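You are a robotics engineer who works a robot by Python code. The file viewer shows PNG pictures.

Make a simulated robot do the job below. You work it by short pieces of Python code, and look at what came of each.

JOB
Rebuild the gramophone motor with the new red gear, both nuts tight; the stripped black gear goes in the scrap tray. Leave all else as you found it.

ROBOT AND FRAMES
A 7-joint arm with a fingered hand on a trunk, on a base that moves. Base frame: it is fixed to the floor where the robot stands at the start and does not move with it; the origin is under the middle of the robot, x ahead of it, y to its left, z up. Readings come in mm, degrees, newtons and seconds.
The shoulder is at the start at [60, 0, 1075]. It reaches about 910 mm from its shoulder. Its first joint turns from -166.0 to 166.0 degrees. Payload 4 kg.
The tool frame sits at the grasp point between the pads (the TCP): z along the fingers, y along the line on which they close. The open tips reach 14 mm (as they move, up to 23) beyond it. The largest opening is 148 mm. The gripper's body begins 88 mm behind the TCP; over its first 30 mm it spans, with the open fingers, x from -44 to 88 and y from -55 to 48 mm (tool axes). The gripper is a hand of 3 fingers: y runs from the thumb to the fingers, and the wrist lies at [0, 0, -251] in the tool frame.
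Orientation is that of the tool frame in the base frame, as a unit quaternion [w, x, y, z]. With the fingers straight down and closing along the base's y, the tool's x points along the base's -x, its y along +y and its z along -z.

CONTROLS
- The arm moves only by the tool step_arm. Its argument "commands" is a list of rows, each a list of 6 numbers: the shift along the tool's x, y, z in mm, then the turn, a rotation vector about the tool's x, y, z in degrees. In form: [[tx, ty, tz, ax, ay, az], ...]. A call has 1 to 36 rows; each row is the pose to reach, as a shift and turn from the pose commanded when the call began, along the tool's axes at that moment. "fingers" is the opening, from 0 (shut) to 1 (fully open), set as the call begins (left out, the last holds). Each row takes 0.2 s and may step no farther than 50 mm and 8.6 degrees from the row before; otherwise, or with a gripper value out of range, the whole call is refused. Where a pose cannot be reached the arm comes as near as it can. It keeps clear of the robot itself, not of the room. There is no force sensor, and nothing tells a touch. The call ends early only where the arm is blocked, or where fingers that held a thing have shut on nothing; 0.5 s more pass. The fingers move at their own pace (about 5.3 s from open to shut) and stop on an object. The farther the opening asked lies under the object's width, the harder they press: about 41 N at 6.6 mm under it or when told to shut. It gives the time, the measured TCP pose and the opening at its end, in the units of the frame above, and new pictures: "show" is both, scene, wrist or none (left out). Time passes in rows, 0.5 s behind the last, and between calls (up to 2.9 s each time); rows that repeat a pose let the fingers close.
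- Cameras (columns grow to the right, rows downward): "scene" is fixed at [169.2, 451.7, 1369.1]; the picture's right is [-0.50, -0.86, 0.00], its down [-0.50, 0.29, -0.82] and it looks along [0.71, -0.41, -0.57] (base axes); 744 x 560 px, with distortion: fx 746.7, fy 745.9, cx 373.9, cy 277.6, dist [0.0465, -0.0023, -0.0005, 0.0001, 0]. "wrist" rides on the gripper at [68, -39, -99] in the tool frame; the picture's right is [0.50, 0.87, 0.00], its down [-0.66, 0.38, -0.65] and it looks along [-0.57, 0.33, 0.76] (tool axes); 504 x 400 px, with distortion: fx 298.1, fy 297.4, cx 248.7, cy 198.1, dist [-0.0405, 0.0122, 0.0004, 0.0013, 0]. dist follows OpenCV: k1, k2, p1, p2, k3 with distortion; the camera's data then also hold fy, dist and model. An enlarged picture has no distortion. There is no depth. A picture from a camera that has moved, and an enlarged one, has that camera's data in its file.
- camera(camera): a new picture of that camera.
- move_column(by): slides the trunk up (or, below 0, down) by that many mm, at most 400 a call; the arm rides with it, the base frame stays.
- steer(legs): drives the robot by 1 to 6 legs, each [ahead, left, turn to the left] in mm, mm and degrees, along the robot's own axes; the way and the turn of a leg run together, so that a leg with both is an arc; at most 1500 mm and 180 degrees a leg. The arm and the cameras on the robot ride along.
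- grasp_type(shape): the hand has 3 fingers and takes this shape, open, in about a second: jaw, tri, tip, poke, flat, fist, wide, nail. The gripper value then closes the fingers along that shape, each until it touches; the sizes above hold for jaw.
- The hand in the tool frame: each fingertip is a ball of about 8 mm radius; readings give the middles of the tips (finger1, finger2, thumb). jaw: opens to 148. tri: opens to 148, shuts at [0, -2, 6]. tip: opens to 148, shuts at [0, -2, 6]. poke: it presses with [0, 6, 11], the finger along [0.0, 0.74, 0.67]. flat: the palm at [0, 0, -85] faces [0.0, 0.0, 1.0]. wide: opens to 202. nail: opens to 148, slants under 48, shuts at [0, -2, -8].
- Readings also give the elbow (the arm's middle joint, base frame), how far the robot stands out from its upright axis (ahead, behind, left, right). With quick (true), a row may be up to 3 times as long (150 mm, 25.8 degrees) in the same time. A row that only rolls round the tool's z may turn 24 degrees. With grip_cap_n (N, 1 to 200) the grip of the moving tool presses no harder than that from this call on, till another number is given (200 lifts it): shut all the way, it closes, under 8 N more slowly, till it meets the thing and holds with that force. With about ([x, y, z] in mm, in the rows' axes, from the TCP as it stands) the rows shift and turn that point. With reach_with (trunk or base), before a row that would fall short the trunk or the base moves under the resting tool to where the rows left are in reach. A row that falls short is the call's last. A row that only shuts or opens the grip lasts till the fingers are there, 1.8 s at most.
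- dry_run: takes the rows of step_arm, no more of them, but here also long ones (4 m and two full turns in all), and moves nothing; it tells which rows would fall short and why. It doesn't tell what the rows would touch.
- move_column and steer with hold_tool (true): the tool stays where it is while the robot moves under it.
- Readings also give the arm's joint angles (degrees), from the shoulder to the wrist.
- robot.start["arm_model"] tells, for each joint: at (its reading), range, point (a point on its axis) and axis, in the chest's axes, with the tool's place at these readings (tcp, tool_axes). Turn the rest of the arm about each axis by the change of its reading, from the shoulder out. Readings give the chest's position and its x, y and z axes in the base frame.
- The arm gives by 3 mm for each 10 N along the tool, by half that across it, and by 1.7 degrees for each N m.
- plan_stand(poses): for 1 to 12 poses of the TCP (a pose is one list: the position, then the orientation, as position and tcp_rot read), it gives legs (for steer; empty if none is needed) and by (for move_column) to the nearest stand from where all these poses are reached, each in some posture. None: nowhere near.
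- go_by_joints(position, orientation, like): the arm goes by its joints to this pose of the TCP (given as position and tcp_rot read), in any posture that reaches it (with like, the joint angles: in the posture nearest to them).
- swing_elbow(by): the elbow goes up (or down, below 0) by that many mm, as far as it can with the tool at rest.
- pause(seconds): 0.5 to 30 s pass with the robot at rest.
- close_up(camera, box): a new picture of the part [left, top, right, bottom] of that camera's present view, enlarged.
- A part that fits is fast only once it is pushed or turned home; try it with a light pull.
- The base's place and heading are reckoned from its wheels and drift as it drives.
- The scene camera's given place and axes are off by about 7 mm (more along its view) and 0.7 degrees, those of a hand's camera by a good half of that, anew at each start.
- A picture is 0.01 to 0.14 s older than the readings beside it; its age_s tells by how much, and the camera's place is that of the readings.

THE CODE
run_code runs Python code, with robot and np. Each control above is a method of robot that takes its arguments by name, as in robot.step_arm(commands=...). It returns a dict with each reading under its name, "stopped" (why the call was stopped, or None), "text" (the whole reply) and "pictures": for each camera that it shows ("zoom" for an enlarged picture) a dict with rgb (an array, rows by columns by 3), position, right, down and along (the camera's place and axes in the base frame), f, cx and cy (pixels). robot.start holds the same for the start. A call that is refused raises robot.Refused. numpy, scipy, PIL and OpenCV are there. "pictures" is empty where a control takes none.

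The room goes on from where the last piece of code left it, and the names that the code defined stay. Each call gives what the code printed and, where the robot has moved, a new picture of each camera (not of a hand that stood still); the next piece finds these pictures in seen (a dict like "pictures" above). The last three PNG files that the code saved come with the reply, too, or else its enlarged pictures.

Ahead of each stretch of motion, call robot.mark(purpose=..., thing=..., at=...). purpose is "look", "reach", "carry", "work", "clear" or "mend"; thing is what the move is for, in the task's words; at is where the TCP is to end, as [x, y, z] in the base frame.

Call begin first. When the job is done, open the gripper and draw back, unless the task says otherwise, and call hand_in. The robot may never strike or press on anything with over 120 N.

Request:
begin()

```text
The code runs in /workdir/runs/start0.
clock: 0.0
position: [384.7, 117.9, 977.1]
tcp_rot: [0.001, 0.0, 1.0, 0.0]
finger_gap: 147.9
shape: jaw
fingertips: [[70.6, 40.9, 6.2], [-70.7, 41.6, 5.8], [-0.9, -81.5, 6.3]]
joint angles: [-13.2, 6.2, 7.2, 123.3, -1.0, 50.6, -69.0]
elbow: [130.2, 22.5, 1404.8]
trunk travel left (down, up): [-510.0, 80.0]
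robot x, y, heading: [-1.0, -2.4, -0.1]
stands out: [467.0, 285.0, 327.0, 261.0]
chest position: [-0.4, 0.5, 1075.2]
chest axes: [[1.0, 0.0, 0.0], [0.0, 1.0, -0.0001], [0.0, 0.0001, 1.0]]
at 0 s; pictures: scene, wrist
```

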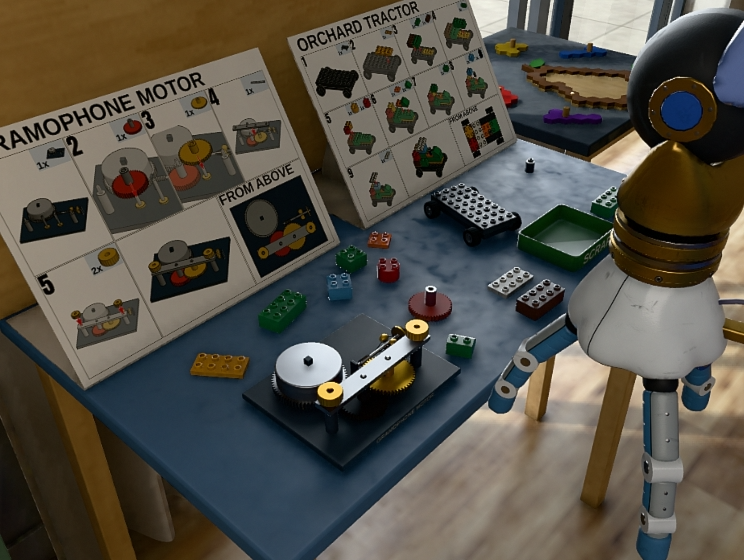

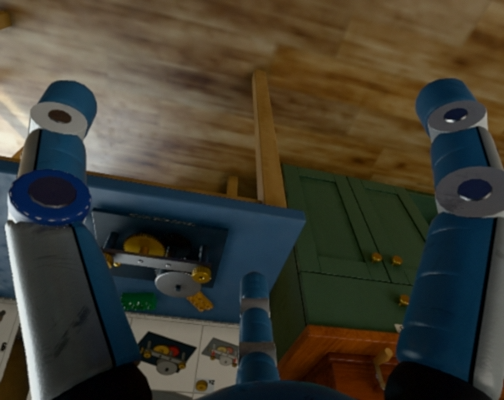

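```python
from PIL import Image
import cv2
def save(p,name): Image.fromarray(p['rgb'] if isinstance(p,dict) else p).save(name)
r=robot.close_up(camera='scene',box=[0,40,345,390]); save(r['pictures']['zoom'],'a.png'); print(r['text'])
r=robot.close_up(camera='scene',box=[235,270,485,475]); save(r['pictures']['zoom'],'b.png')
r=robot.close_up(camera='wrist',box=[85,195,245,325]); save(r['pictures']['zoom'],'c.png')
print({k:v for k,v in r['pictures']['zoom'].items() if k!='rgb'}, r['pictures']['zoom']['rgb'].shape)
print(robot.start.keys()); print(robot.start['arm_model'])
```

```text
1.62 times; it has an f, cx and cy of its own
{'position': array([ 315.7,   79.5, 1076.3]), 'right': array([-0.4994,  0.8664,  0.0009]), 'down': array([0.6562, 0.3776, 0.6534]), 'along': array([ 0.5658,  0.3268, -0.7571]), 'f': 888.0, 'cx': 506.1, 'cy': 9.5, 'age_s': 0.037} (396, 504, 3)
dict_keys(['stopped', 'text', 'clock', 'position', 'tcp_rot', 'finger_gap', 'shape', 'fingertips', 'joint angles', 'elbow', 'trunk travel left (down, up)', 'robot x, y, heading', 'stands out', 'chest position', 'chest axes', 'pictures', 'arm_model'])
{'at': [-13.22, 6.2, 7.23, 123.27, -1.0, 50.58, -68.95], 'range': [[-164.0, 164.0], [-84.0, 118.0], [-147.0, 147.0], [2.0, 147.0], [-164.0, 164.0], [-115.0, 115.0], [-172.0, 172.0]], 'point': [[60.0, -0.1, -161.7], [60.0, -0.1, 0.2], [70.6, 2.4, 100.6], [129.3, 20.9, 330.9], [225.8, 57.3, 293.4], [384.4, 118.4, 153.8], [384.4, 118.4, 83.8]], 'axis': [[0.0, 0.0001, -1.0], [-0.2287, 0.9735, 0.0001], [0.1051, 0.0246, 0.9942], [-0.3488, 0.9371, 0.0137], [0.721, 0.2776, -0.6349], [-0.3592, 0.9333, 0.0002], [0.0, 0.0002, -1.0]], 'slides': [False, False, False, False, False, False, False], 'tcp': [384.4, 118.4, -96.9], 'tool_axes': [[-1.0, -0.0001, 0.0], [-0.0001, 1.0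, 0.0002], [0.0, 0.0002, -1.0]]}
at 0 s; pictures: a.png, b.png, c.png
```

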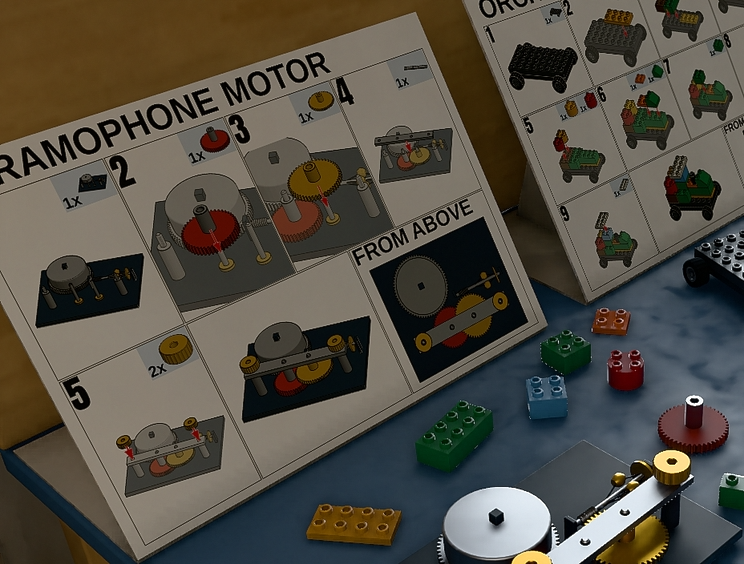

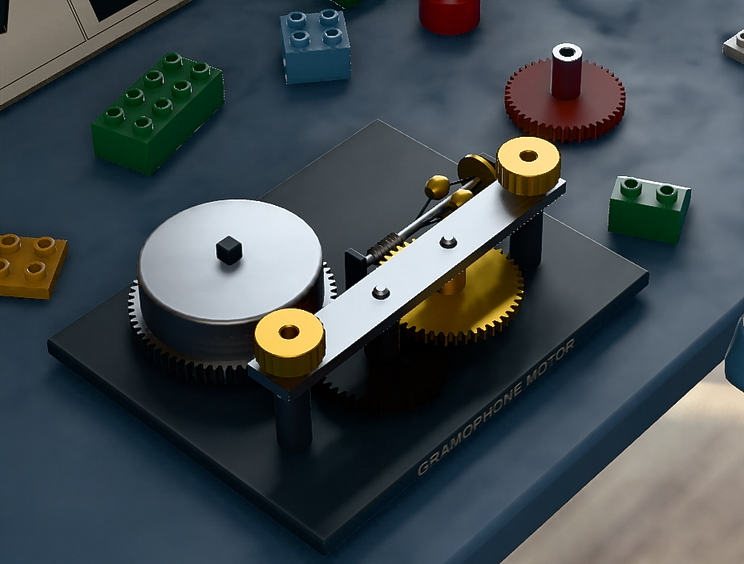

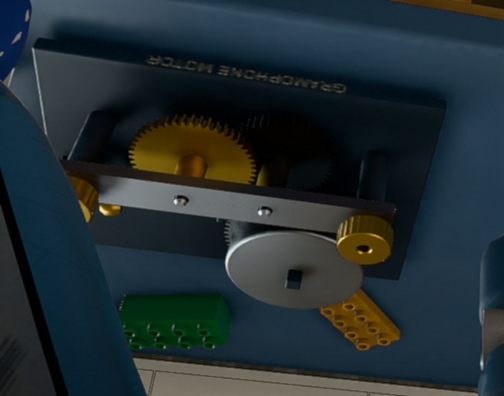

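```python
def zoom(cam,box,name=None,gain=None):
    r=robot.close_up(camera=cam,box=[int(b) for b in box]); p=r['pictures']['zoom']
    if name:
        im=p['rgb']
        if gain: im=(255*(im/255.)**gain).astype(np.uint8)
        save(im,name)
    return p
zoom('scene',[60,95,240,235],'a.png',0.7)
zoom('scene',[195,60,335,165],'b.png',0.7)
zoom('scene',[135,185,335,320],'c.png',0.7)
```

```text
at 0 s; pictures: a.png, b.png, c.png
```

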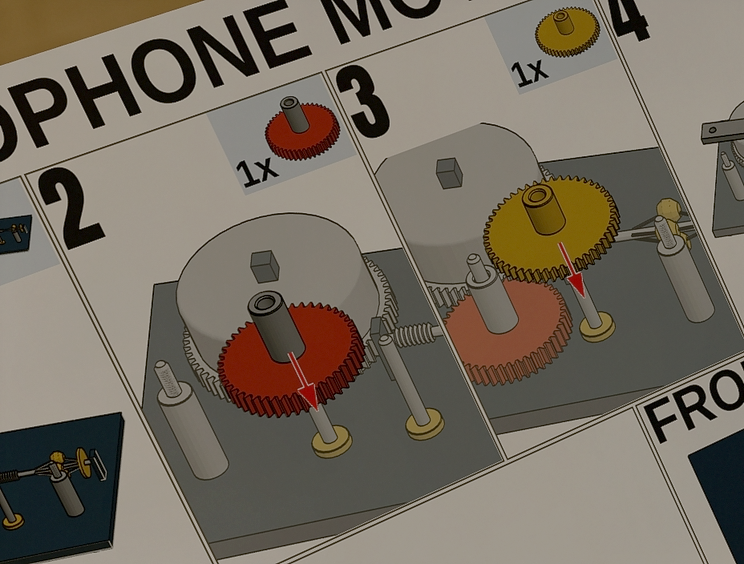

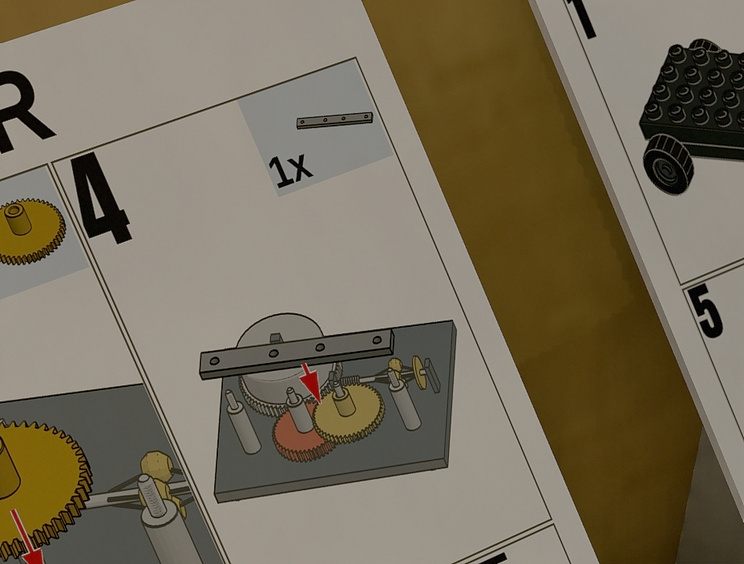

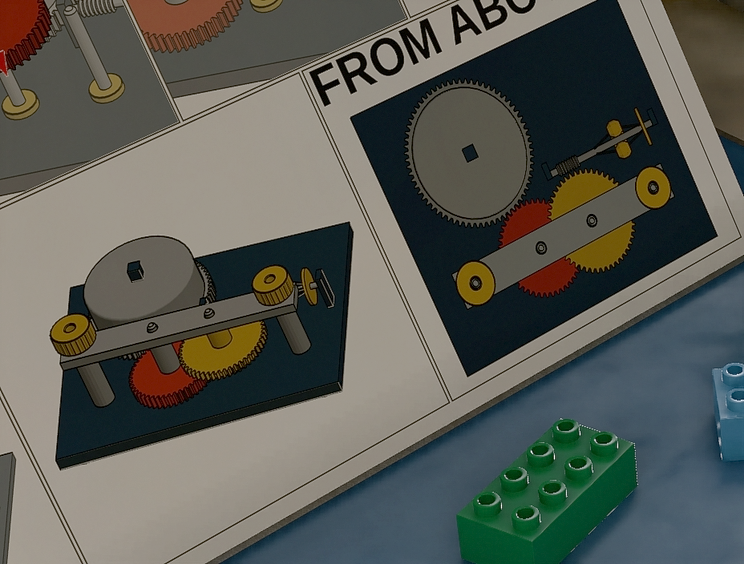

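```python
S1=zoom('scene',[290,345,400,440],'a.png',0.55)
S2=zoom('scene',[350,280,474,395],'b.png',0.6)
W1=zoom('wrist',[90,205,230,315],'c.png',0.6)
for p in (S1,S2,W1): print({k:v for k,v in p.items() if k!='rgb'}, p['rgb'].shape)
print({k:v for k,v in robot.start['pictures']['scene'].items() if k!='rgb'})
print({k:v for k,v in robot.start['pictures']['wrist'].items() if k!='rgb'})
```

```text
{'position': array([ 169.2,  451.7, 1369.1]), 'right': array([-0.5036, -0.8639,  0.    ]), 'down': array([-0.4967,  0.2895, -0.8182]), 'along': array([ 0.7069, -0.4121, -0.5749]), 'f': 4444.2, 'cx': 543.7, 'cy': -401.5, 'age_s': 0.081} (564, 744, 3)
{'position': array([ 169.2,  451.7, 1369.1]), 'right': array([-0.5036, -0.8639,  0.    ]), 'down': array([-0.4967,  0.2895, -0.8182]), 'along': array([ 0.7069, -0.4121, -0.5749]), 'f': 3665.2, 'cx': 185.1, 'cy': -11.9, 'age_s': 0.081} (564, 744, 3)
{'position': array([ 315.7,   79.5, 1076.3]), 'right': array([-0.4994,  0.8664,  0.0009]), 'down': array([0.6562, 0.3776, 0.6534]), 'along': array([ 0.5658,  0.3268, -0.7571]), 'f': 1051.1, 'cx': 569.8, 'cy': -24.6, 'age_s': 0.037} (396, 504, 3)
{'position': array([ 169.2,  451.7, 1369.1]), 'right': array([-0.5036, -0.8639,  0.    ]), 'down': array([-0.4967,  0.2895, -0.8182]), 'along': array([ 0.7069, -0.4121, -0.5749]), 'f': 746.7, 'cx': 373.9, 'cy': 277.6, 'fy': 745.9, 'dist': array([ 0.0465, -0.0023, -0.0005,  0.0001,  0.    ]), 'model': 'radial', 'age_s': 0.081}
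{'position': array([ 315.7,   79.5, 1076.3]), 'right': array([-0.4994,  0.8664,  0.0009]), 'down': array([0.6562, 0.3776, 0.6534]), 'along': array([ 0.5658,  0.3268, -0.7571]), 'f': 298.1, 'cx': 248.7, 'cy': 198.1, 'fy': 297.4, 'dist': array([-0.0405,  0.0122,  0.0004,  0.0013,  0.    ]), 'model': 'radial', 'age_s': 0.037}
at 0 s; pictures: a.png, b.png, c.png
```

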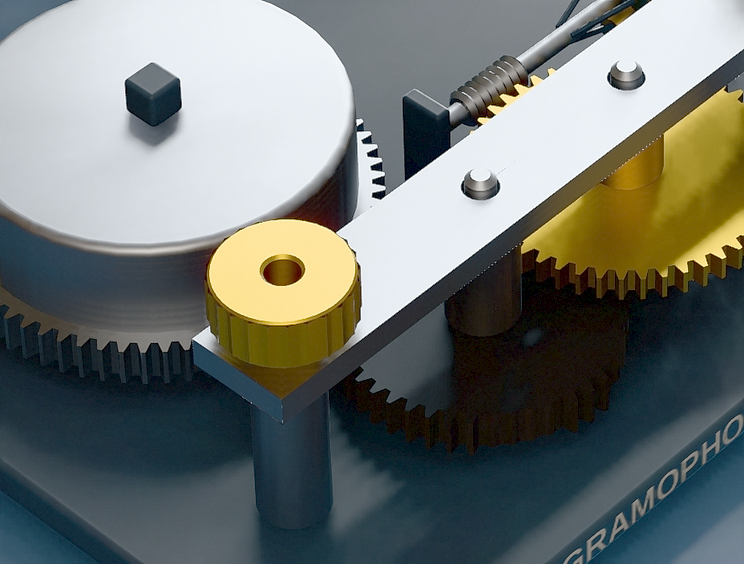

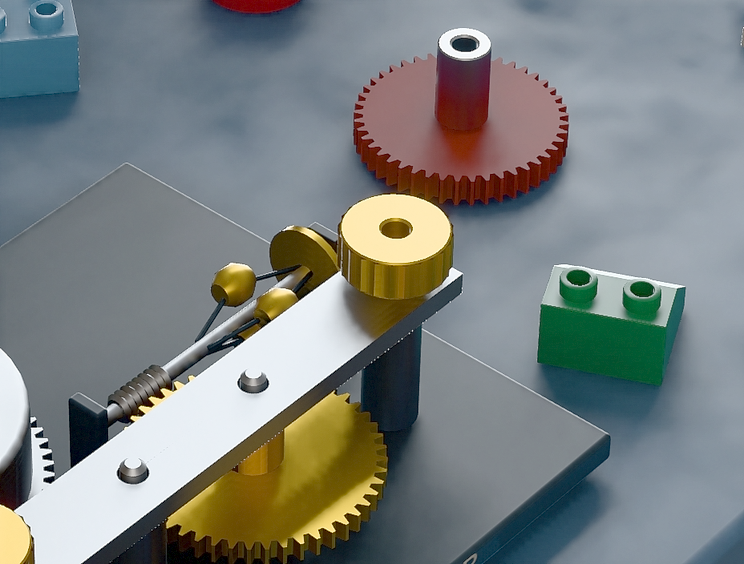

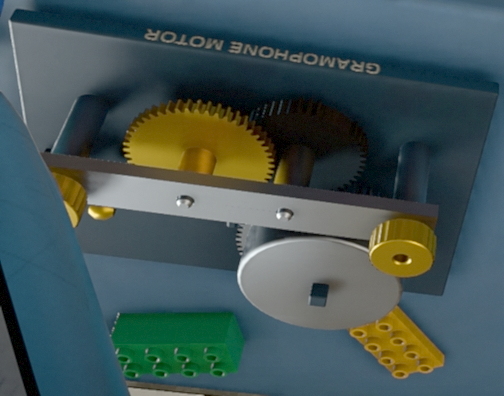

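```python
np.set_printoptions(precision=2,suppress=True,linewidth=160)
from scipy.spatial.transform import Rotation as Rot
def ray(p,u,v):
    if 'dist' in p:
        K=np.array([[p['f'],0,p['cx']],[0,p.get('fy',p['f']),p['cy']],[0,0,1]])
        x,y=cv2.undistortPoints(np.array([[[u,v]]],float),K,np.array(p['dist'],float))[0,0]
    else:
        x=(u-p['cx'])/p['f']; y=(v-p['cy'])/p['f']
    d=x*np.array(p['right'])+y*np.array(p['down'])+np.array(p['along'])
    return np.array(p['position'],float),d/np.linalg.norm(d)
def tri(*obs):
    A=np.zeros((3,3));b=np.zeros(3);rs=[]
    for p,u,v in obs:
        o,d=ray(p,u,v);M=np.eye(3)-np.outer(d,d);A+=M;b+=M@o;rs.append((o,M))
    X=np.linalg.solve(A,b)
    return X,[round(float(np.linalg.norm(M@(X-o))),2) for o,M in rs]
def onz(p,u,v,z):
    o,d=ray(p,u,v);return o+d*(z-o[2])/d[2]
def proj(p,X):
    X=np.atleast_2d(np.array(X,float))-p['position']
    c=np.stack([X@p['right'],X@p['down'],X@p['along']],1)
    if 'dist' in p:
        K=np.array([[p['f'],0,p['cx']],[0,p.get('fy',p['f']),p['cy']],[0,0,1]])
        return cv2.projectPoints(c,np.zeros(3),np.zeros(3),K,np.array(p['dist'],float))[0][:,0]
    return np.stack([p['cx']+p['f']*c[:,0]/c[:,2],p['cy']+p['f']*c[:,1]/c[:,2]],1)
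S0=zoom('scene',[235,270,485,475])
print('nutL',tri((S1,283,269),(W1,401,259)))
print('sh1',tri((S1,481,176),(W1,284,216)))
print('sh2',tri((S1,626,67),(W1,184,204)))
print('barrel',tri((S1,153,79),(W1,318,301)))
print('plate near-left',tri((S0,326,543),(W1,498,93)))
print('plate near-right',tri((S0,649,272),(W1,11,20)))
print('plate far-left',tri((S0,48,342),(W1,443,295)))
print('bridge near-left',tri((S1,282,401),(W1,438,220)))
```

```text
nutL (array([681.01, 205.89, 823.17]), [4.07, 4.07])
sh1 (array([697.25, 157.1 , 809.2 ]), [4.43, 4.43])
sh2 (array([710.74, 118.04, 808.56]), [4.25, 4.25])
barrel (array([757.42, 195.  , 804.71]), [3.84, 3.84])
plate near-left (array([626.6 , 220.14, 766.84]), [4.57, 4.57])
plate near-right (array([692.09,  26.73, 762.38]), [4.71, 4.71])
plate far-left (array([782.87, 268.34, 764.14]), [3.42, 3.42])
bridge near-left (array([665.37, 214.6 , 809.71]), [3.56, 3.56])
at 0 s; pictures: 011_zoom.png
```

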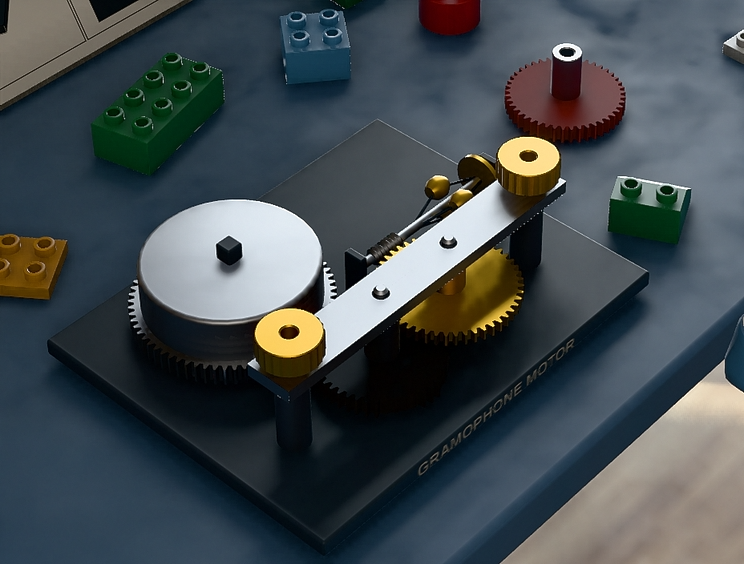

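```python
SC=robot.start['pictures']['scene']; WR=robot.start['pictures']['wrist']
zt=756
for n,(u,v) in dict(tableNL=(300,565),tableN2=(488,398),tableN3=(565,312),tableFR=(520,140),tableR=(625,176),red=(430,311),tray1=(518,246),tray2=(574,272),tray3=(558,218),boardL=(85,390),boardR=(340,246),green=(460,354),yellow=(220,369)).items():
    print(n,onz(SC,u,v,zt))
# top view
xs=np.arange(1100,500,-1.0); ys=np.arange(450,-550,-1.0)
X,Y=np.meshgrid(xs,ys,indexing='ij')
uv=proj(SC,np.stack([X.ravel(),Y.ravel(),np.full(X.size,zt)],1)).reshape(X.shape+(2,)).astype(np.float32)
top=cv2.remap(SC['rgb'],uv[...,0],uv[...,1],cv2.INTER_CUBIC)
top=(255*(top/255.)**0.7).astype(np.uint8)
for x in range(600,1100,100): cv2.line(top,(0,1100-x),(999,1100-x),(255,255,0),1); cv2.putText(top,str(x),(2,1100-x-3),0,0.45,(255,255,0))
for y in range(-500,450,100): cv2.line(top,(450-y,0),(450-y,599),(255,255,0),1); cv2.putText(top,str(y),(450-y+2,12),0,0.45,(255,255,0))
save(top,'a.png')
F1=zoom('scene',[470,280,744,560],'b.png',0.7)
zoom('scene',[490,170,640,290],'c.png',0.7)
```

```text
tableNL [560.14 302.34 756.  ]
tableN2 [646.44  20.37 756.  ]
tableN3 [ 725.27 -168.04  756.  ]
tableFR [1180.15 -463.54  756.  ]
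tableR [ 969.34 -525.66  756.  ]
red [817.7  -13.52 756.  ]
tray1 [ 885.07 -218.61  756.  ]
tray2 [ 790.16 -243.5   756.  ]
tray3 [ 918.11 -327.01  756.  ]
boardL [895.39 419.13 756.  ]
boardR [1021.24   14.61  756.  ]
green [725.92   3.03 756.  ]
yellow [850.23 270.85 756.  ]
at 0 s; pictures: a.png, b.png, c.png
```

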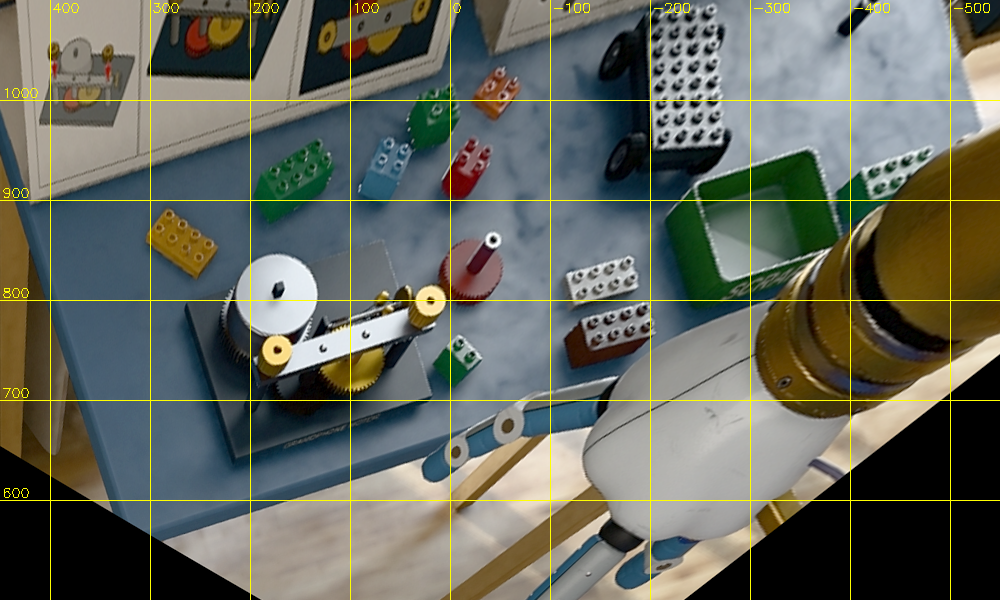

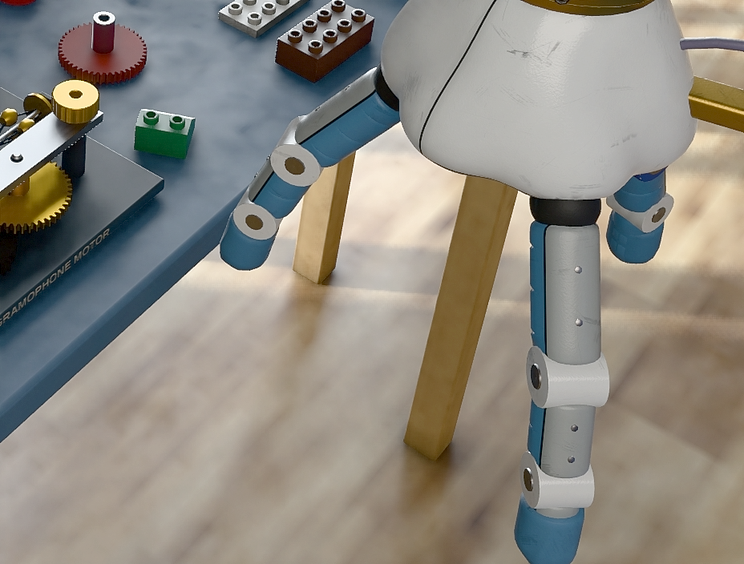

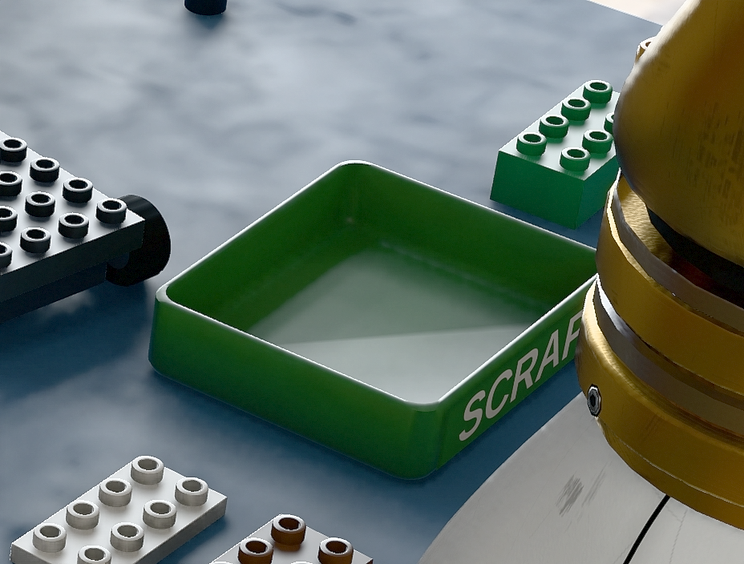

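```python
print('leg',onz(WR,259,72,0),onz(WR,233,178,0),onz(SC,592,505,0),onz(SC,536,418,0))
def Rpsi(psi): return Rot.from_euler('z',psi,degrees=True)*Rot.from_quat([0,1,0,0])
def quat(R): q=R.as_quat(); return [float(q[3]),float(q[0]),float(q[1]),float(q[2])]
def Rq(q): return Rot.from_quat([q[1],q[2],q[3],q[0]])
poses=[[681,206,823]+quat(Rpsi(0)),[728,70,823]+quat(Rpsi(0)),[820,-15,785]+quat(Rpsi(60)),[858,-290,790]+quat(Rpsi(0)),[858,-290,870]+quat(Rpsi(0)),[640,290,770]+quat(Rpsi(0))]
print(robot.plan_stand(poses=poses)['text'])
zoom('wrist',[0,0,330,260],'a.png',0.6)
zoom('wrist',[10,60,130,240],'b.png',0.6)
zoom('scene',[480,340,560,420],'c.png',0.6)
```

```text
leg [594.3 282.5   0. ] [1051.4   422.81    0.  ] [ 852.81 -505.22    0.  ] [1118.05 -572.04    0.  ]
legs: [[300.0, -150.0, 0.0]]
by: 0.0
at 0 s; pictures: scene, wrist, a.png, b.png, c.png
```

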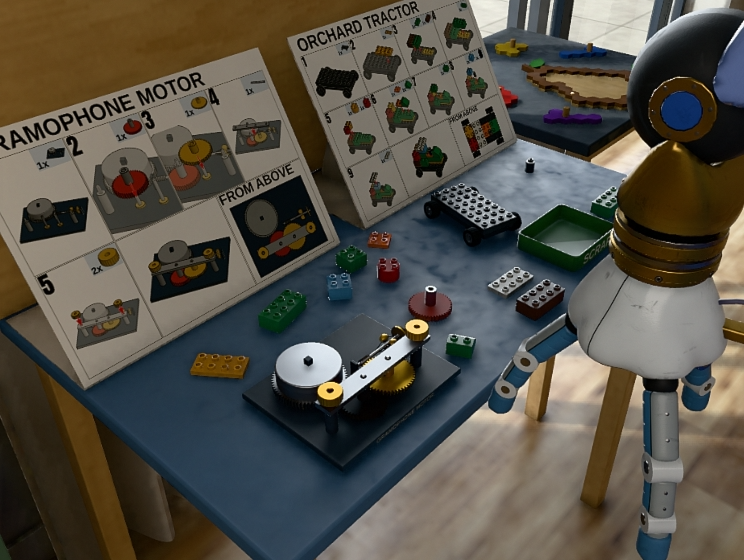

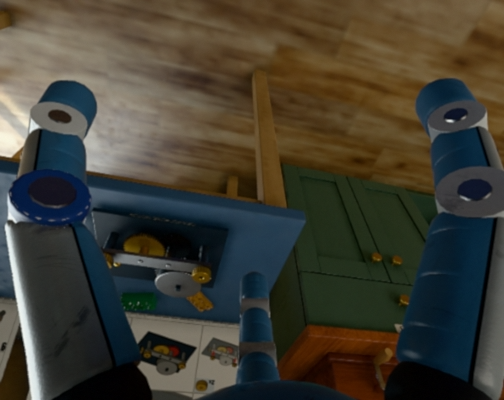

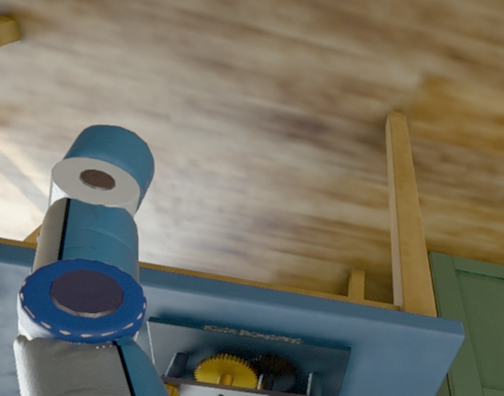

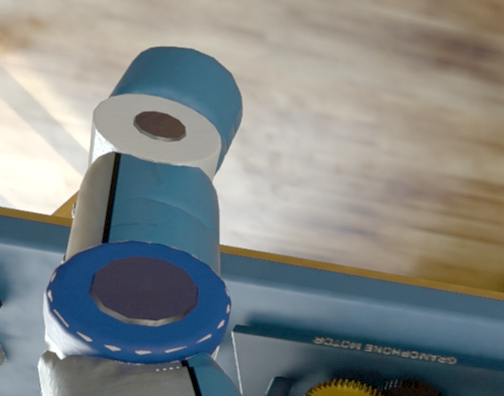

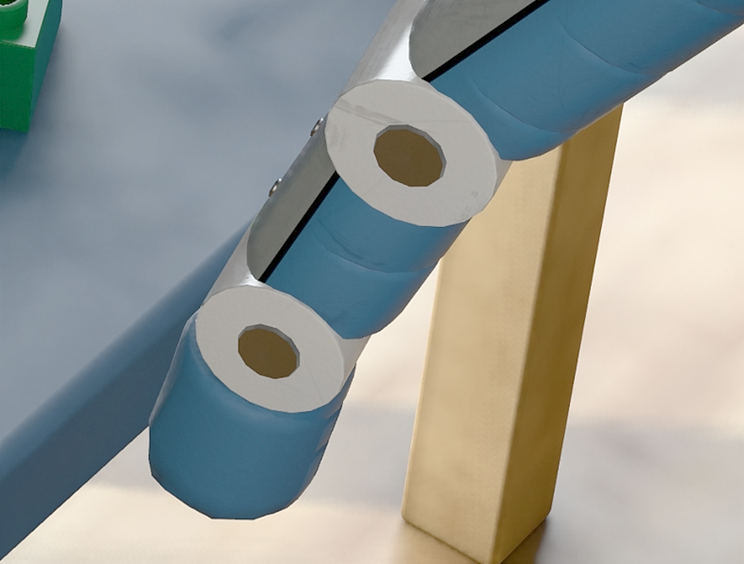

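```python
robot.mark(purpose='reach',thing='gramophone motor',at=[610,115,977])
v=Rot.from_euler('z',-8.5,degrees=True).apply([275,-110,0])
r=robot.steer(legs=[[float(v[0]),float(v[1]),17]])
print(r['text']); last=r
print({k:v for k,v in r['pictures']['scene'].items() if k!='rgb'})
```

```text
clock: 2.6
position: [607.8, 124.6, 977.1]
tcp_rot: [0.0, -0.155, 0.988, -0.001]
finger_gap: 147.9
shape: jaw
fingertips: [[70.6, 40.9, 6.2], [-70.7, 41.6, 5.8], [-0.9, -81.5, 6.3]]
joint angles: [-13.2, 6.2, 7.2, 123.3, -1.0, 50.6, -69.0]
elbow: [397.0, -47.5, 1402.8]
trunk travel left (down, up): [-510.0, 80.0]
robot x, y, heading: [277.7, -104.4, 17.7]
stands out: [467.0, 330.0, 327.0, 304.0]
chest position: [278.2, -105.6, 1074.6]
chest axes: [[0.952, 0.306, -0.0003], [-0.306, 0.952, -0.0001], [0.0002, 0.0001, 1.0]]
{'position': array([ 169.2,  451.7, 1369.1]), 'right': array([-0.5 , -0.86,  0.  ]), 'down': array([-0.5 ,  0.29, -0.82]), 'along': array([ 0.71, -0.41, -0.57]), 'f': 746.7, 'cx': 373.9, 'cy': 277.6, 'fy': 745.9, 'dist': array([ 0.05, -0.  , -0.  ,  0.  ,  0.  ]), 'model': 'radial', 'age_s': 0.06}
at 3 s; pictures: scene, wrist
```

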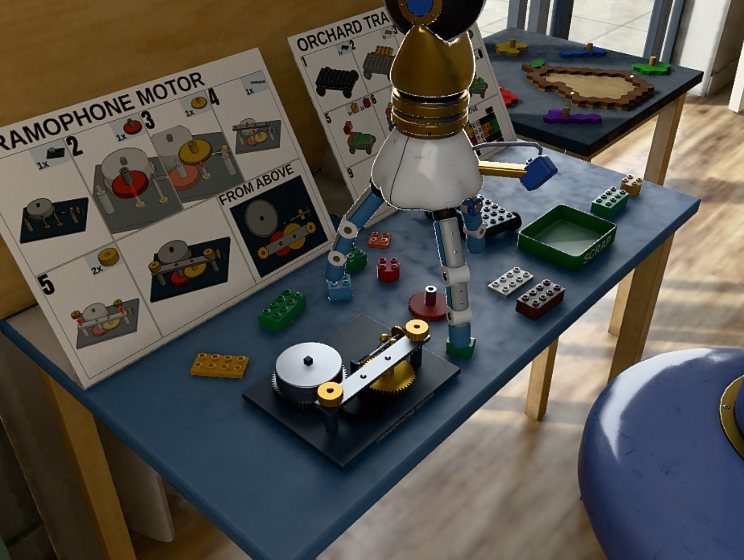

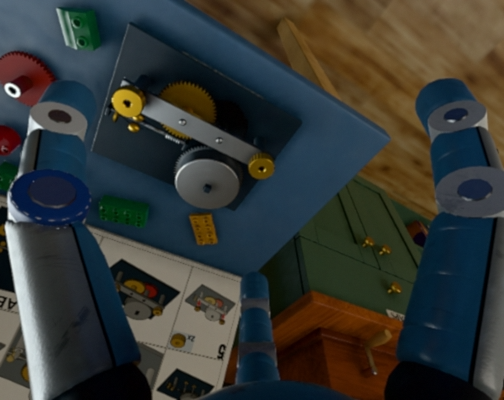

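```python
V={}
V['1a']=zoom('wrist',[100,70,206,154],'a.png',0.7)
V['1b']=zoom('wrist',[180,120,286,204],'b.png',0.7)
V['1c']=zoom('wrist',[0,0,315,250],'c.png',0.6)
for k in V: print(k,V[k]['f'],V[k]['cx'],V[k]['cy'],V[k]['position'])
print(type(last['position']),last['tcp_rot'])
```

```text
1a 1364.6 696.7 598.5 [ 554.3   65.3 1075.1]
1b 1391.9 325.9 367.7 [ 554.3   65.3 1075.1]
1c 455.0 397.4 314.0 [ 554.3   65.3 1075.1]
<class 'list'> [0.0, -0.155, 0.988, -0.001]
at 3 s; pictures: a.png, b.png, c.png
```

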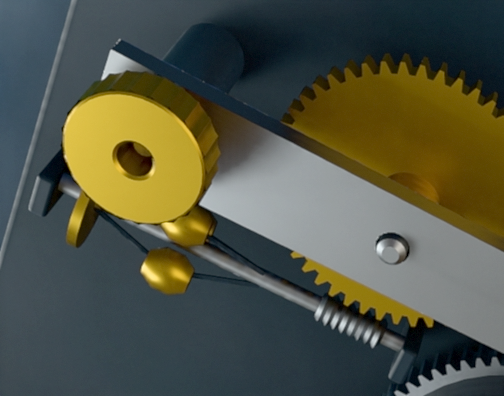

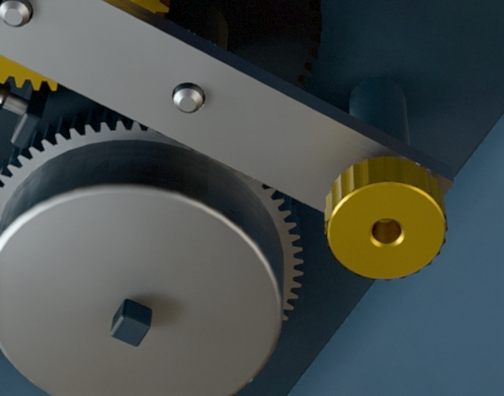

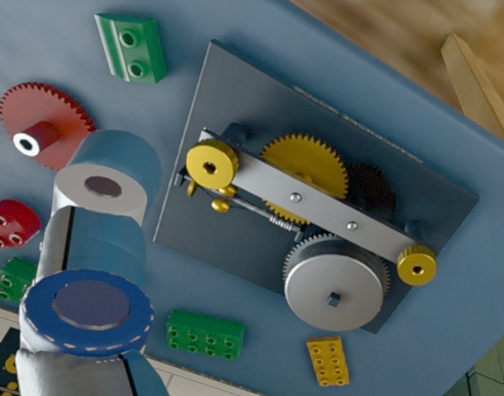

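```python
from scipy.spatial.transform import Slerp
print('nutL',tri((S1,283,269),(V['1b'],387,232)))
print('nutR',tri((S2,395.5,227.5),(V['1a'],134,160)))
print('sh1',tri((S1,481,176),(V['1b'],187,98)))
cmd={'p':np.array(last['position'],float),'psi':17.8}
LOG=[]
def psi_of(r):
    R=Rq(r['tcp_rot']).as_matrix(); return np.degrees(np.arctan2(-R[1,0],-R[0,0]))
def rows_for(path):
    R0=Rpsi(cmd['psi']); rows=[]
    for p,psi in path:
        t=R0.inv().apply(np.array(p,float)-cmd['p'])
        rows.append([float(t[0]),float(t[1]),float(t[2]),0.,0.,float(-(psi-cmd['psi']))])
    return rows
def report(r):
    R=Rq(r['tcp_rot']).as_matrix()
    print('t',r['clock'],'pos',r['position'],'cmd',cmd['p'],'psi %.1f cmd %.1f'%(psi_of(r),cmd['psi']),'tilt',np.degrees(R[:2,2]),'gap',r['finger_gap'],'stopped',r['stopped'])
    print('   tips',r['fingertips'],'j',r['joint angles'])
def run(path,**kw):
    global last
    for i in range(0,len(path),36):
        seg=path[i:i+36]
        r=robot.step_arm(commands=rows_for(seg),**kw)
        cmd['p']=np.array(seg[-1][0],float); cmd['psi']=seg[-1][1]
        last=r; LOG.append((dict(cmd),{k:v for k,v in r.items() if k!='pictures'}))
        report(r)
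        if r['stopped']: print(r['text']); raise RuntimeError('stopped')
    return r
def line(p1,psi1=None,p0=None,psi0=None,v=30,w=8.0,n=None):
    p0=cmd['p'] if p0 is None else np.array(p0,float); psi0=cmd['psi'] if psi0 is None else psi0
    psi1=psi0 if psi1 is None else psi1; p1=np.array(p1,float)
    if n is None: n=max(1,int(np.ceil(max(np.linalg.norm(p1-p0)/v,abs(psi1-psi0)/w)-1e-9)))
    return [(p0+(p1-p0)*k/n,psi0+(psi1-psi0)*k/n) for k in range(1,n+1)]
print(robot.dry_run(commands=rows_for(line([681,206,850],-205)))['text'])
robot.mark(purpose='reach',thing='left nut',at=[681,206,826])
run(line([655,170,925],-90),fingers=0.55)
```

```text
nutL (array([667.74, 206.46, 832.4 ]), [7.79, 7.79])
nutR (array([706.28,  75.68, 836.72]), [7.91, 7.91])
sh1 (array([681.85, 158.95, 820.9 ]), [8.08, 8.08])
every row is in reach
fingertips at the last pose, as now bent (base frame): [[728.0, 139.0, 844.0], [599.0, 199.0, 844.0], [716.0, 281.0, 844.0]]
t 5.9 pos [655.2, 170.4, 925.3] cmd [655. 170. 925.] psi -89.9 cmd -90.0 tilt [-0.4  -0.08] gap 80.9 stopped None
   tips [[42.1, 24.2, 6.1], [-42.3, 24.2, 6.2], [-0.2, -47.4, 6.5]] j [-26.7, 21.1, -6.9, 113.3, 3.6, 46.1, 35.4]
at 6 s; pictures: scene, wrist
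```

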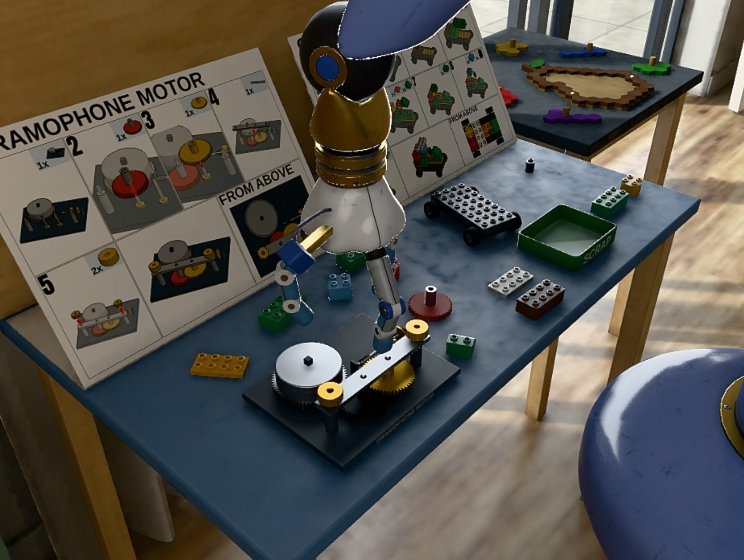

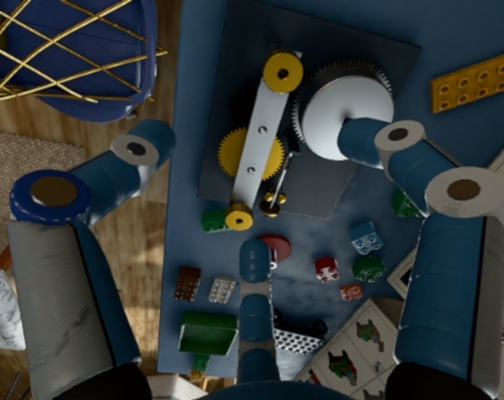

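```python
V['2a']=zoom('wrist',[240,45,360,140],'a.png',0.7)
V['2b']=zoom('wrist',[190,150,300,238],'b.png',0.7)
V['2c']=zoom('wrist',[160,0,475,250],'c.png',0.6)
V['2d']=zoom('wrist',[150,210,380,392])
```

```text
at 6 s; pictures: a.png, b.png, c.png
```

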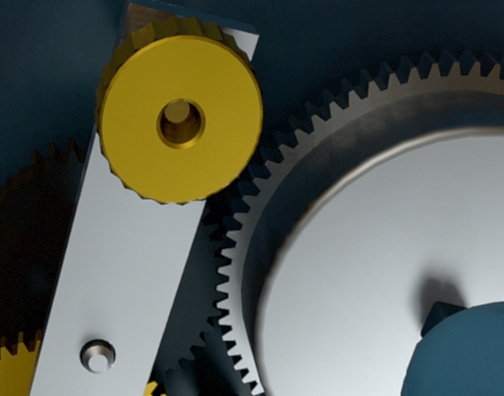

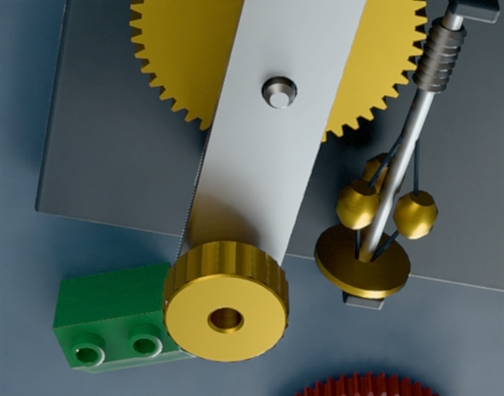

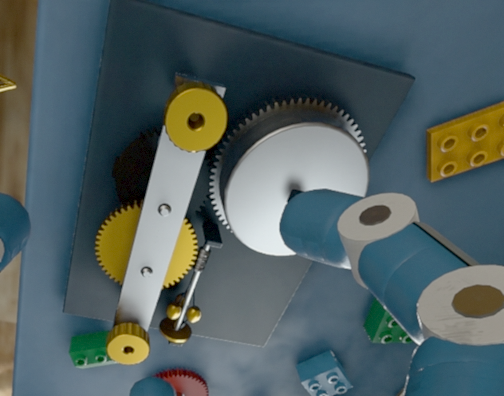

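```python
OBS=[('nutL','1b',387,232),('nutL','2a',181,123.5),('nutR','1a',134,160),('nutR','2b',225.5,319.5),
('sh1','1b',187,99),('sh1','2a',97.5,363),('sh2','1a',390,252),('sh2','2b',279.5,100.5),
('pNR','1c',211,41.5),('pNR','2b',36,210),('pFR','1c',154,241),('pFR','2c',263.5,346),('pFL','1c',376,334),('pFL','2c',414.5,78),
('bNL','1b',453,186),('bNL','2a',129,4)]
for n in dict.fromkeys(o[0] for o in OBS):
    print(n,tri(*[(V[k],u,v) for m,k,u,v in OBS if m==n]))
```

```text
nutL (array([659.54, 196.38, 840.65]), [2.91, 2.91])
nutR (array([699.19,  71.8 , 838.47]), [1.95, 1.95])
sh1 (array([673.57, 151.67, 828.05]), [2.72, 2.72])
sh2 (array([684.91, 116.33, 828.  ]), [2.43, 2.43])
pNR (array([667.68,  32.8 , 784.69]), [2.01, 2.01])
pFR (array([808.01,  77.23, 786.33]), [0.35, 0.35])
pFL (array([749.42, 251.57, 791.71]), [1.46, 1.46])
bNL (array([646.76, 203.7 , 827.81]), [2.67, 2.67])
at 6 s; pictures: none, as the robot has not moved
```

```python
robot.mark(purpose='reach',thing='left nut',at=[661,197,838])
run(line([661,196,880],-200),fingers=0.36)
def zat(cam,X,half,name=None,gain=0.7):
    p=robot.camera(camera=cam)['pictures'][cam]
    u,v=proj(p,X)[0]; H,W=p['rgb'].shape[:2]; hw=half; hh=half*H/W
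    u=min(max(u,hw),W-hw); v=min(max(v,hh),H-hh)
    return zoom(cam,[u-hw,v-hh,u+hw,v+hh],name,gain)
V['3a']=zat('wrist',[660,196,835],60,'a.png')
V['3b']=zat('wrist',[680,134,828],70,'b.png')
V['3c']=zoom('wrist',[0,0,504,400],'c.png',0.6)
```

```text
t 9.2 pos [659.3, 197.0, 879.8] cmd [661. 196. 880.] psi 160.1 cmd -200.0 tilt [0.04 0.23] gap 52.9 stopped None
   tips [[30.3, 17.3, 5.8], [-30.6, 17.4, 5.8], [0.8, -34.0, 5.9]] j [-46.7, 31.8, -29.1, 110.8, 22.2, 42.9, 132.6]
at 9 s; pictures: scene, wrist, a.png, b.png, c.png
```

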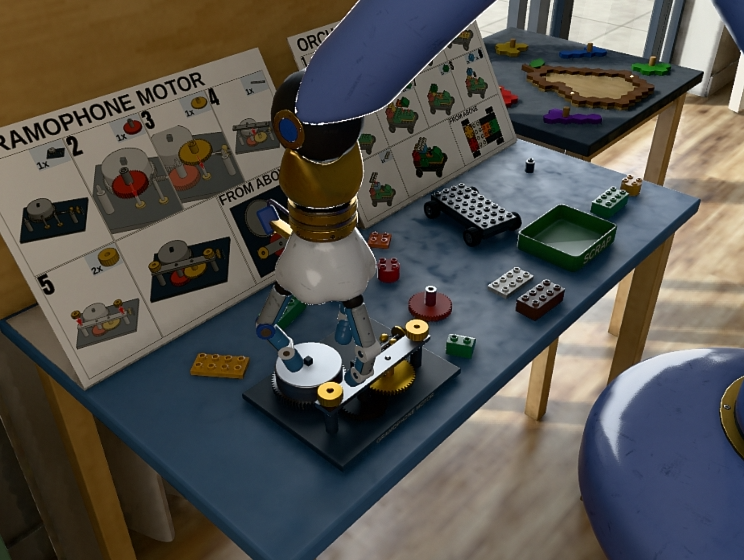

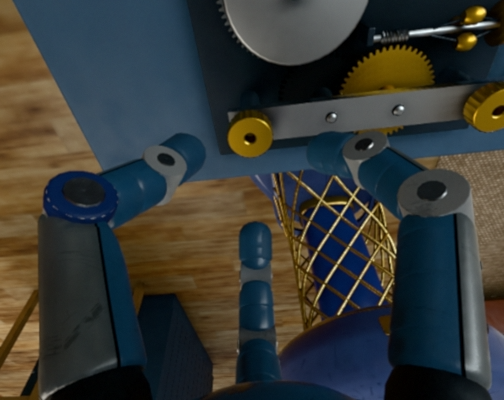

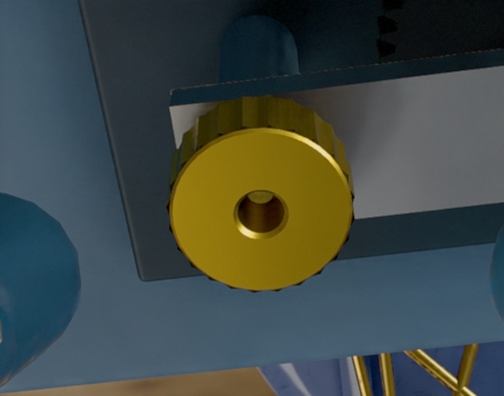

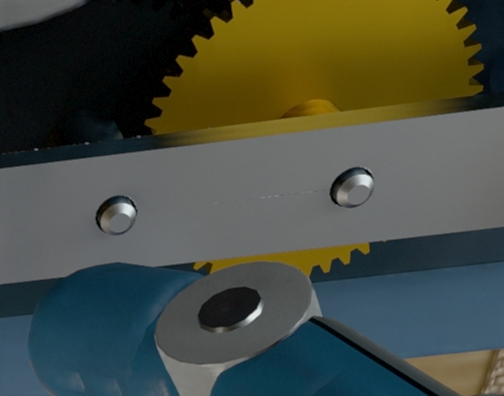

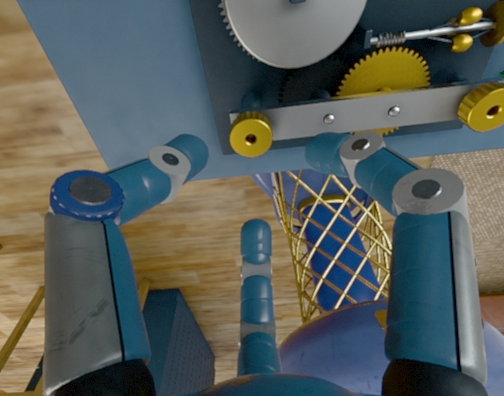

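```python
from scipy.optimize import least_squares
V['3d']=zoom('wrist',[400,65,504,148],'a.png',0.7)
V['S0']=S0;V['S1']=S1;V['S2']=S2
def camR(p):
    M=np.stack([p['right'],p['down'],p['along']],1); U,_,Vt=np.linalg.svd(M); return U@Vt
for r,p in ((robot.start,WR),(LOG[0][1],V['2a']),(LOG[1][1],V['3a'])):
    R=Rq(r['tcp_rot']).as_matrix()
    print(R.T@(p['position']-np.array(r['position'])),np.round(R.T@camR(p),4).tolist())
r=robot.camera(camera='wrist'); print(r.keys(), r['text'])
V['S3']=zoom('scene',[240,290,400,420],'b.png',0.7)
```

```text
[ 68.8  -38.4  -99.34] [[0.4994, -0.6575, -0.5642], [0.8664, 0.3776, 0.3268], [-0.0018, -0.652, 0.7582]]
[ 66.72 -40.   -98.61] [[0.5006, -0.6546, -0.5664], [0.8657, 0.3778, 0.3284], [-0.0009, -0.6547, 0.7559]]
[ 68.47 -38.73 -96.7 ] [[0.4984, -0.6574, -0.5652], [0.8669, 0.3741, 0.3294], [-0.0051, -0.6541, 0.7564]]
dict_keys(['stopped', 'text', 'taken', 'pictures']) taken
at 9 s; pictures: a.png, b.png
```

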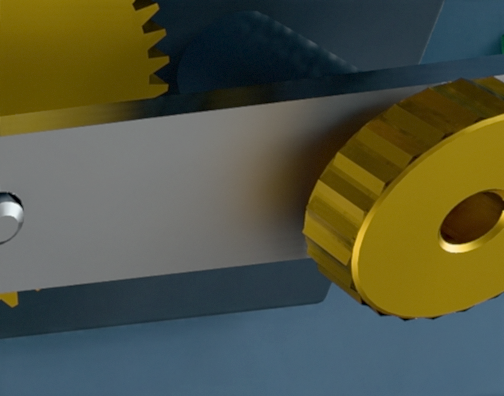

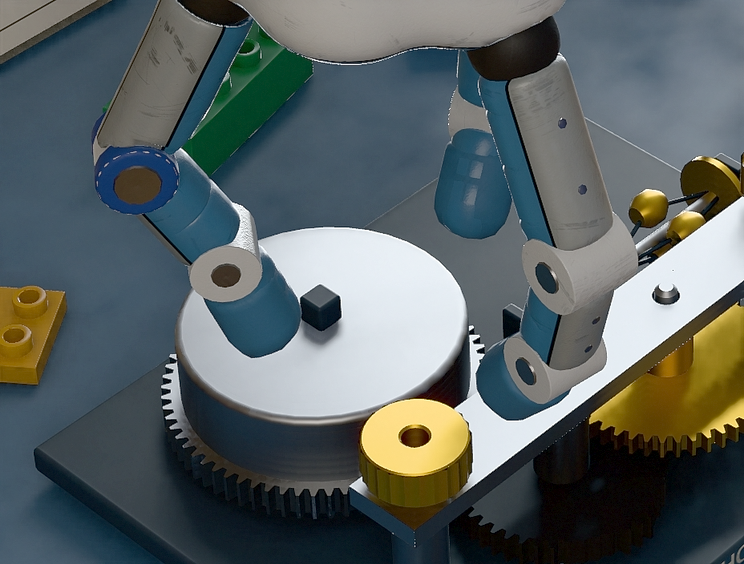

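```python
a_=np.array([-0.5660,0.3268,0.7569]);a_/=np.linalg.norm(a_); r_=np.array([0.5,0.8660,0]); r_-=a_*(r_@a_); r_/=np.linalg.norm(r_)
MR=np.stack([r_,np.cross(a_,r_),a_],1); MP=np.array([68.0,-39.25,-99.0])
POSE={}
def addpose(key,pic,r=None,c=None,usecmd=True):
    r=last if r is None else r; c=cmd if c is None else c
    Rc=Rot.from_matrix(camR(pic)@MR.T); Rs=[Rc,Rq(r['tcp_rot'])]
    if usecmd: Rs.append(Rpsi(c['psi']))
    R=Rot.concatenate(Rs).mean()
    ps=[pic['position']-R.apply(MP),np.array(r['position'])]
    if usecmd: ps.append(c['p'])
    POSE[key]=(np.mean(ps,0),R); print(key,np.array(ps).round(1).tolist())
addpose('1',V['1a'],{'position':[607.8,124.6,977.1],'tcp_rot':[0.0,-0.155,0.988,-0.001]},usecmd=False)
addpose('2',V['2a'],LOG[0][1],LOG[0][0]); addpose('3',V['3a'],LOG[1][1],LOG[1][0])
OBS+=[('nutL','3a',261,214),('sh1','3b',118.5,220.5),('sh2','3b',357,193),('nutR','3d',476,221),('pNL','3a',141,279.5),('pNR','3d',325,300.5),
('bFL','3a',169.5,106),('bFL','2a',259,35),('pNL','1c',480,197),('bNR','1a',111,48.5),('barrel','1b',129,332),('red','1c',26,144.5),
('nutL','S1',283,269),('nutR','S2',395.5,227.5),('sh1','S1',481,175.5),('sh2','S1',626,66.5),('barrel','S1',153,79),('pNL','S0',326,543),('pNR','S2',610,434),('pFL','S3',34,448),('pFR','S2',127,163),
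('bNL','S1',282,401),('bFL','S1',192,339),('bNR','S2',463.5,273),('red','S2',464,43.5)]
LEVEL=[['pNL','pNR','pFL','pFR'],['nutL','nutR'],['sh1','sh2'],['bNL','bFL','bNR']]
import re
def pk(k): return re.match(r'\d+',k).group(0)
CAL={}
def BA(verbose=True):
    names=list(dict.fromkeys(o[0] for o in OBS)); pks=[k for k in POSE if any(o[1][0]!='S' and pk(o[1])==k for o in OBS)]
    X0=[CAL['P'][n] if n in CAL.get('P',{}) else tri(*[(V[k],u,v) for m,k,u,v in OBS if m==n])[0] for n in names]
    def unpack(x):
        c={'mp':MP+x[0:3],'mR':Rot.from_rotvec(x[3:6],degrees=True).as_matrix()@MR,'sp':SC['position']+x[6:9],'sR':Rot.from_rotvec(x[9:12],degrees=True).as_matrix()@camR(SC),'pose':{}}
        for i,k in enumerate(pks):
            d=x[12+6*i:18+6*i]; c['pose'][k]=(POSE[k][0]+d[:3],Rot.from_rotvec(d[3:],degrees=True)*POSE[k][1])
        c['P']=dict(zip(names,x[12+6*len(pks):].reshape(-1,3))); return c
    def res(x,det=False):
        c=unpack(x); out=[x[0:3]/2.5,x[3:6]/0.3,x[6:9]/12,x[9:12]/0.8]
        for i in range(len(pks)): d=x[12+6*i:18+6*i]; out+=[d[:3]/0.5,d[3:]/0.12]
        cams={k:(p+R.apply(c['mp']),R.as_matrix()@c['mR']) for k,(p,R) in c['pose'].items()}
        for n,k,u,v in OBS:
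            o,M=(c['sp'],c['sR']) if k[0]=='S' else cams[pk(k)]
            q=M.T@(c['P'][n]-o); p=V[k]; e=np.array([p['cx']+p['f']*q[0]/q[2]-u,p['cy']+p['f']*q[1]/q[2]-v])
            out.append(e/(2.0 if n[0]=='p' else 1.0))
            if det and np.abs(e).max()>1.8: print('  big',n,k,e)
        for L in LEVEL:
            z=np.array([c['P'][n][2] for n in L]); out.append((z-z.mean())/0.15)
        return np.concatenate(out)
    s=least_squares(res,np.concatenate([np.zeros(12+6*len(pks)),np.ravel(X0)]),loss='soft_l1',f_scale=2)
    CAL.update(unpack(s.x)); sd=np.sqrt(np.diag(np.linalg.inv(s.jac.T@s.jac)))
    if verbose:
        res(s.x,True); print('cost',s.cost,'mount',s.x[:6],sd[:6],'scene',s.x[6:12])
        for i,k in enumerate(pks): print(' pose',k,s.x[12+6*i:18+6*i])
        for n,d in zip(names,sd[12+6*len(pks):].reshape(-1,3)): print(n,CAL['P'][n],d)
BA()
```

```text
1 [[607.1, 123.4, 976.1], [607.8, 124.6, 977.1]]
2 [[654.7, 169.1, 925.0], [655.2, 170.4, 925.3], [655.0, 170.0, 925.0]]
3 [[659.5, 196.1, 877.5], [659.3, 197.0, 879.8], [661.0, 196.0, 880.0]]
  big sh1 1b [-0.09  2.62]
  big bNL 1b [ 0.72 -3.45]
cost 25.03575510181511 mount [ 4.99 -7.3  -0.25 -0.23  0.24 -0.03] [0.94 0.84 2.46 0.15 0.15 0.26] scene [-13.75 -11.41  -7.03   0.43   0.05  -0.32]
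 pose 1 [ 0.04  0.24  0.03  0.03  0.05 -0.02]
 pose 2 [-0.39 -0.1  -0.19 -0.02  0.    0.06]
 pose 3 [ 0.36 -0.11  0.17 -0.01 -0.   -0.03]
nutL [660.01 198.43 825.11] [0.41 0.43 2.91]
nutR [701.21  65.26 825.09] [0.72 0.81 2.91]
sh1 [674.73 150.68 812.54] [0.43 0.4  2.97]
sh2 [686.57 112.71 812.61] [0.53 0.55 2.97]
pNR [667.8   24.15 767.55] [0.81 1.11 3.21]
pFR [818.48  70.84 767.55] [1.65 1.28 3.21]
pFL [760.65 259.88 767.56] [1.28 1.1  3.21]
bNL [646.16 206.59 810.11] [0.44 0.47 2.99]
pNL [609.18 213.28 767.55] [0.71 0.66 3.21]
bFL [667.   213.2  810.14] [0.46 0.51 2.98]
bNR [694.22  50.46 810.13] [0.79 0.88 2.98]
barrel [733.88 187.74 807.91] [0.84 0.6  3.08]
red [797.02 -20.46 785.52] [2.37 1.76 3.7 ]
at 9 s; pictures: none, as the robot has not moved
```

```python
def cpic(p,pose=None):
    q=dict(p)
    if pose is None: o,M=CAL['sp'],CAL['sR']
    else:
        if isinstance(pose,str): pose=CAL['pose'].get(pose,POSE[pose])
        o=pose[0]+pose[1].apply(CAL['mp']); M=pose[1].as_matrix()@CAL['mR']
    q['position']=o;q['right'],q['down'],q['along']=M.T; return q
def gam(im,g=0.7): return np.ascontiguousarray((255*(im/255.)**g).astype(np.uint8))
def draw_tips(p,pose,tips,im=None):
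    im=gam(p['rgb']) if im is None else im
    for t in tips:
        X=pose[0]+pose[1].apply(t); d=X-p['position']; d/=np.linalg.norm(d); a=np.cross(d,[0,0,1.]);a/=np.linalg.norm(a);b=np.cross(d,a)
        th=np.linspace(0,2*np.pi,60); uv=proj(p,X+8*(np.outer(np.cos(th),a)+np.outer(np.sin(th),b)))
        cv2.polylines(im,[np.round(uv*16).astype(np.int32)],True,(255,0,0),1,cv2.LINE_AA,4)
    return im
V['3e']=zoom('wrist',[135,90,395,290])
save(draw_tips(cpic(V['S3']),CAL['pose']['3'],last['fingertips']),'a.png')
save(cv2.resize(draw_tips(cpic(V['3e'],'3'),CAL['pose']['3'],last['fingertips']),None,fx=2,fy=2,interpolation=cv2.INTER_CUBIC),'b.png')
save(cv2.resize(draw_tips(cpic(WR,'3'),CAL['pose']['3'],robot.start['fingertips']),None,fx=2,fy=2,interpolation=cv2.INTER_CUBIC),'c.png')
```

```text
at 9 s; pictures: a.png, b.png, c.png
```

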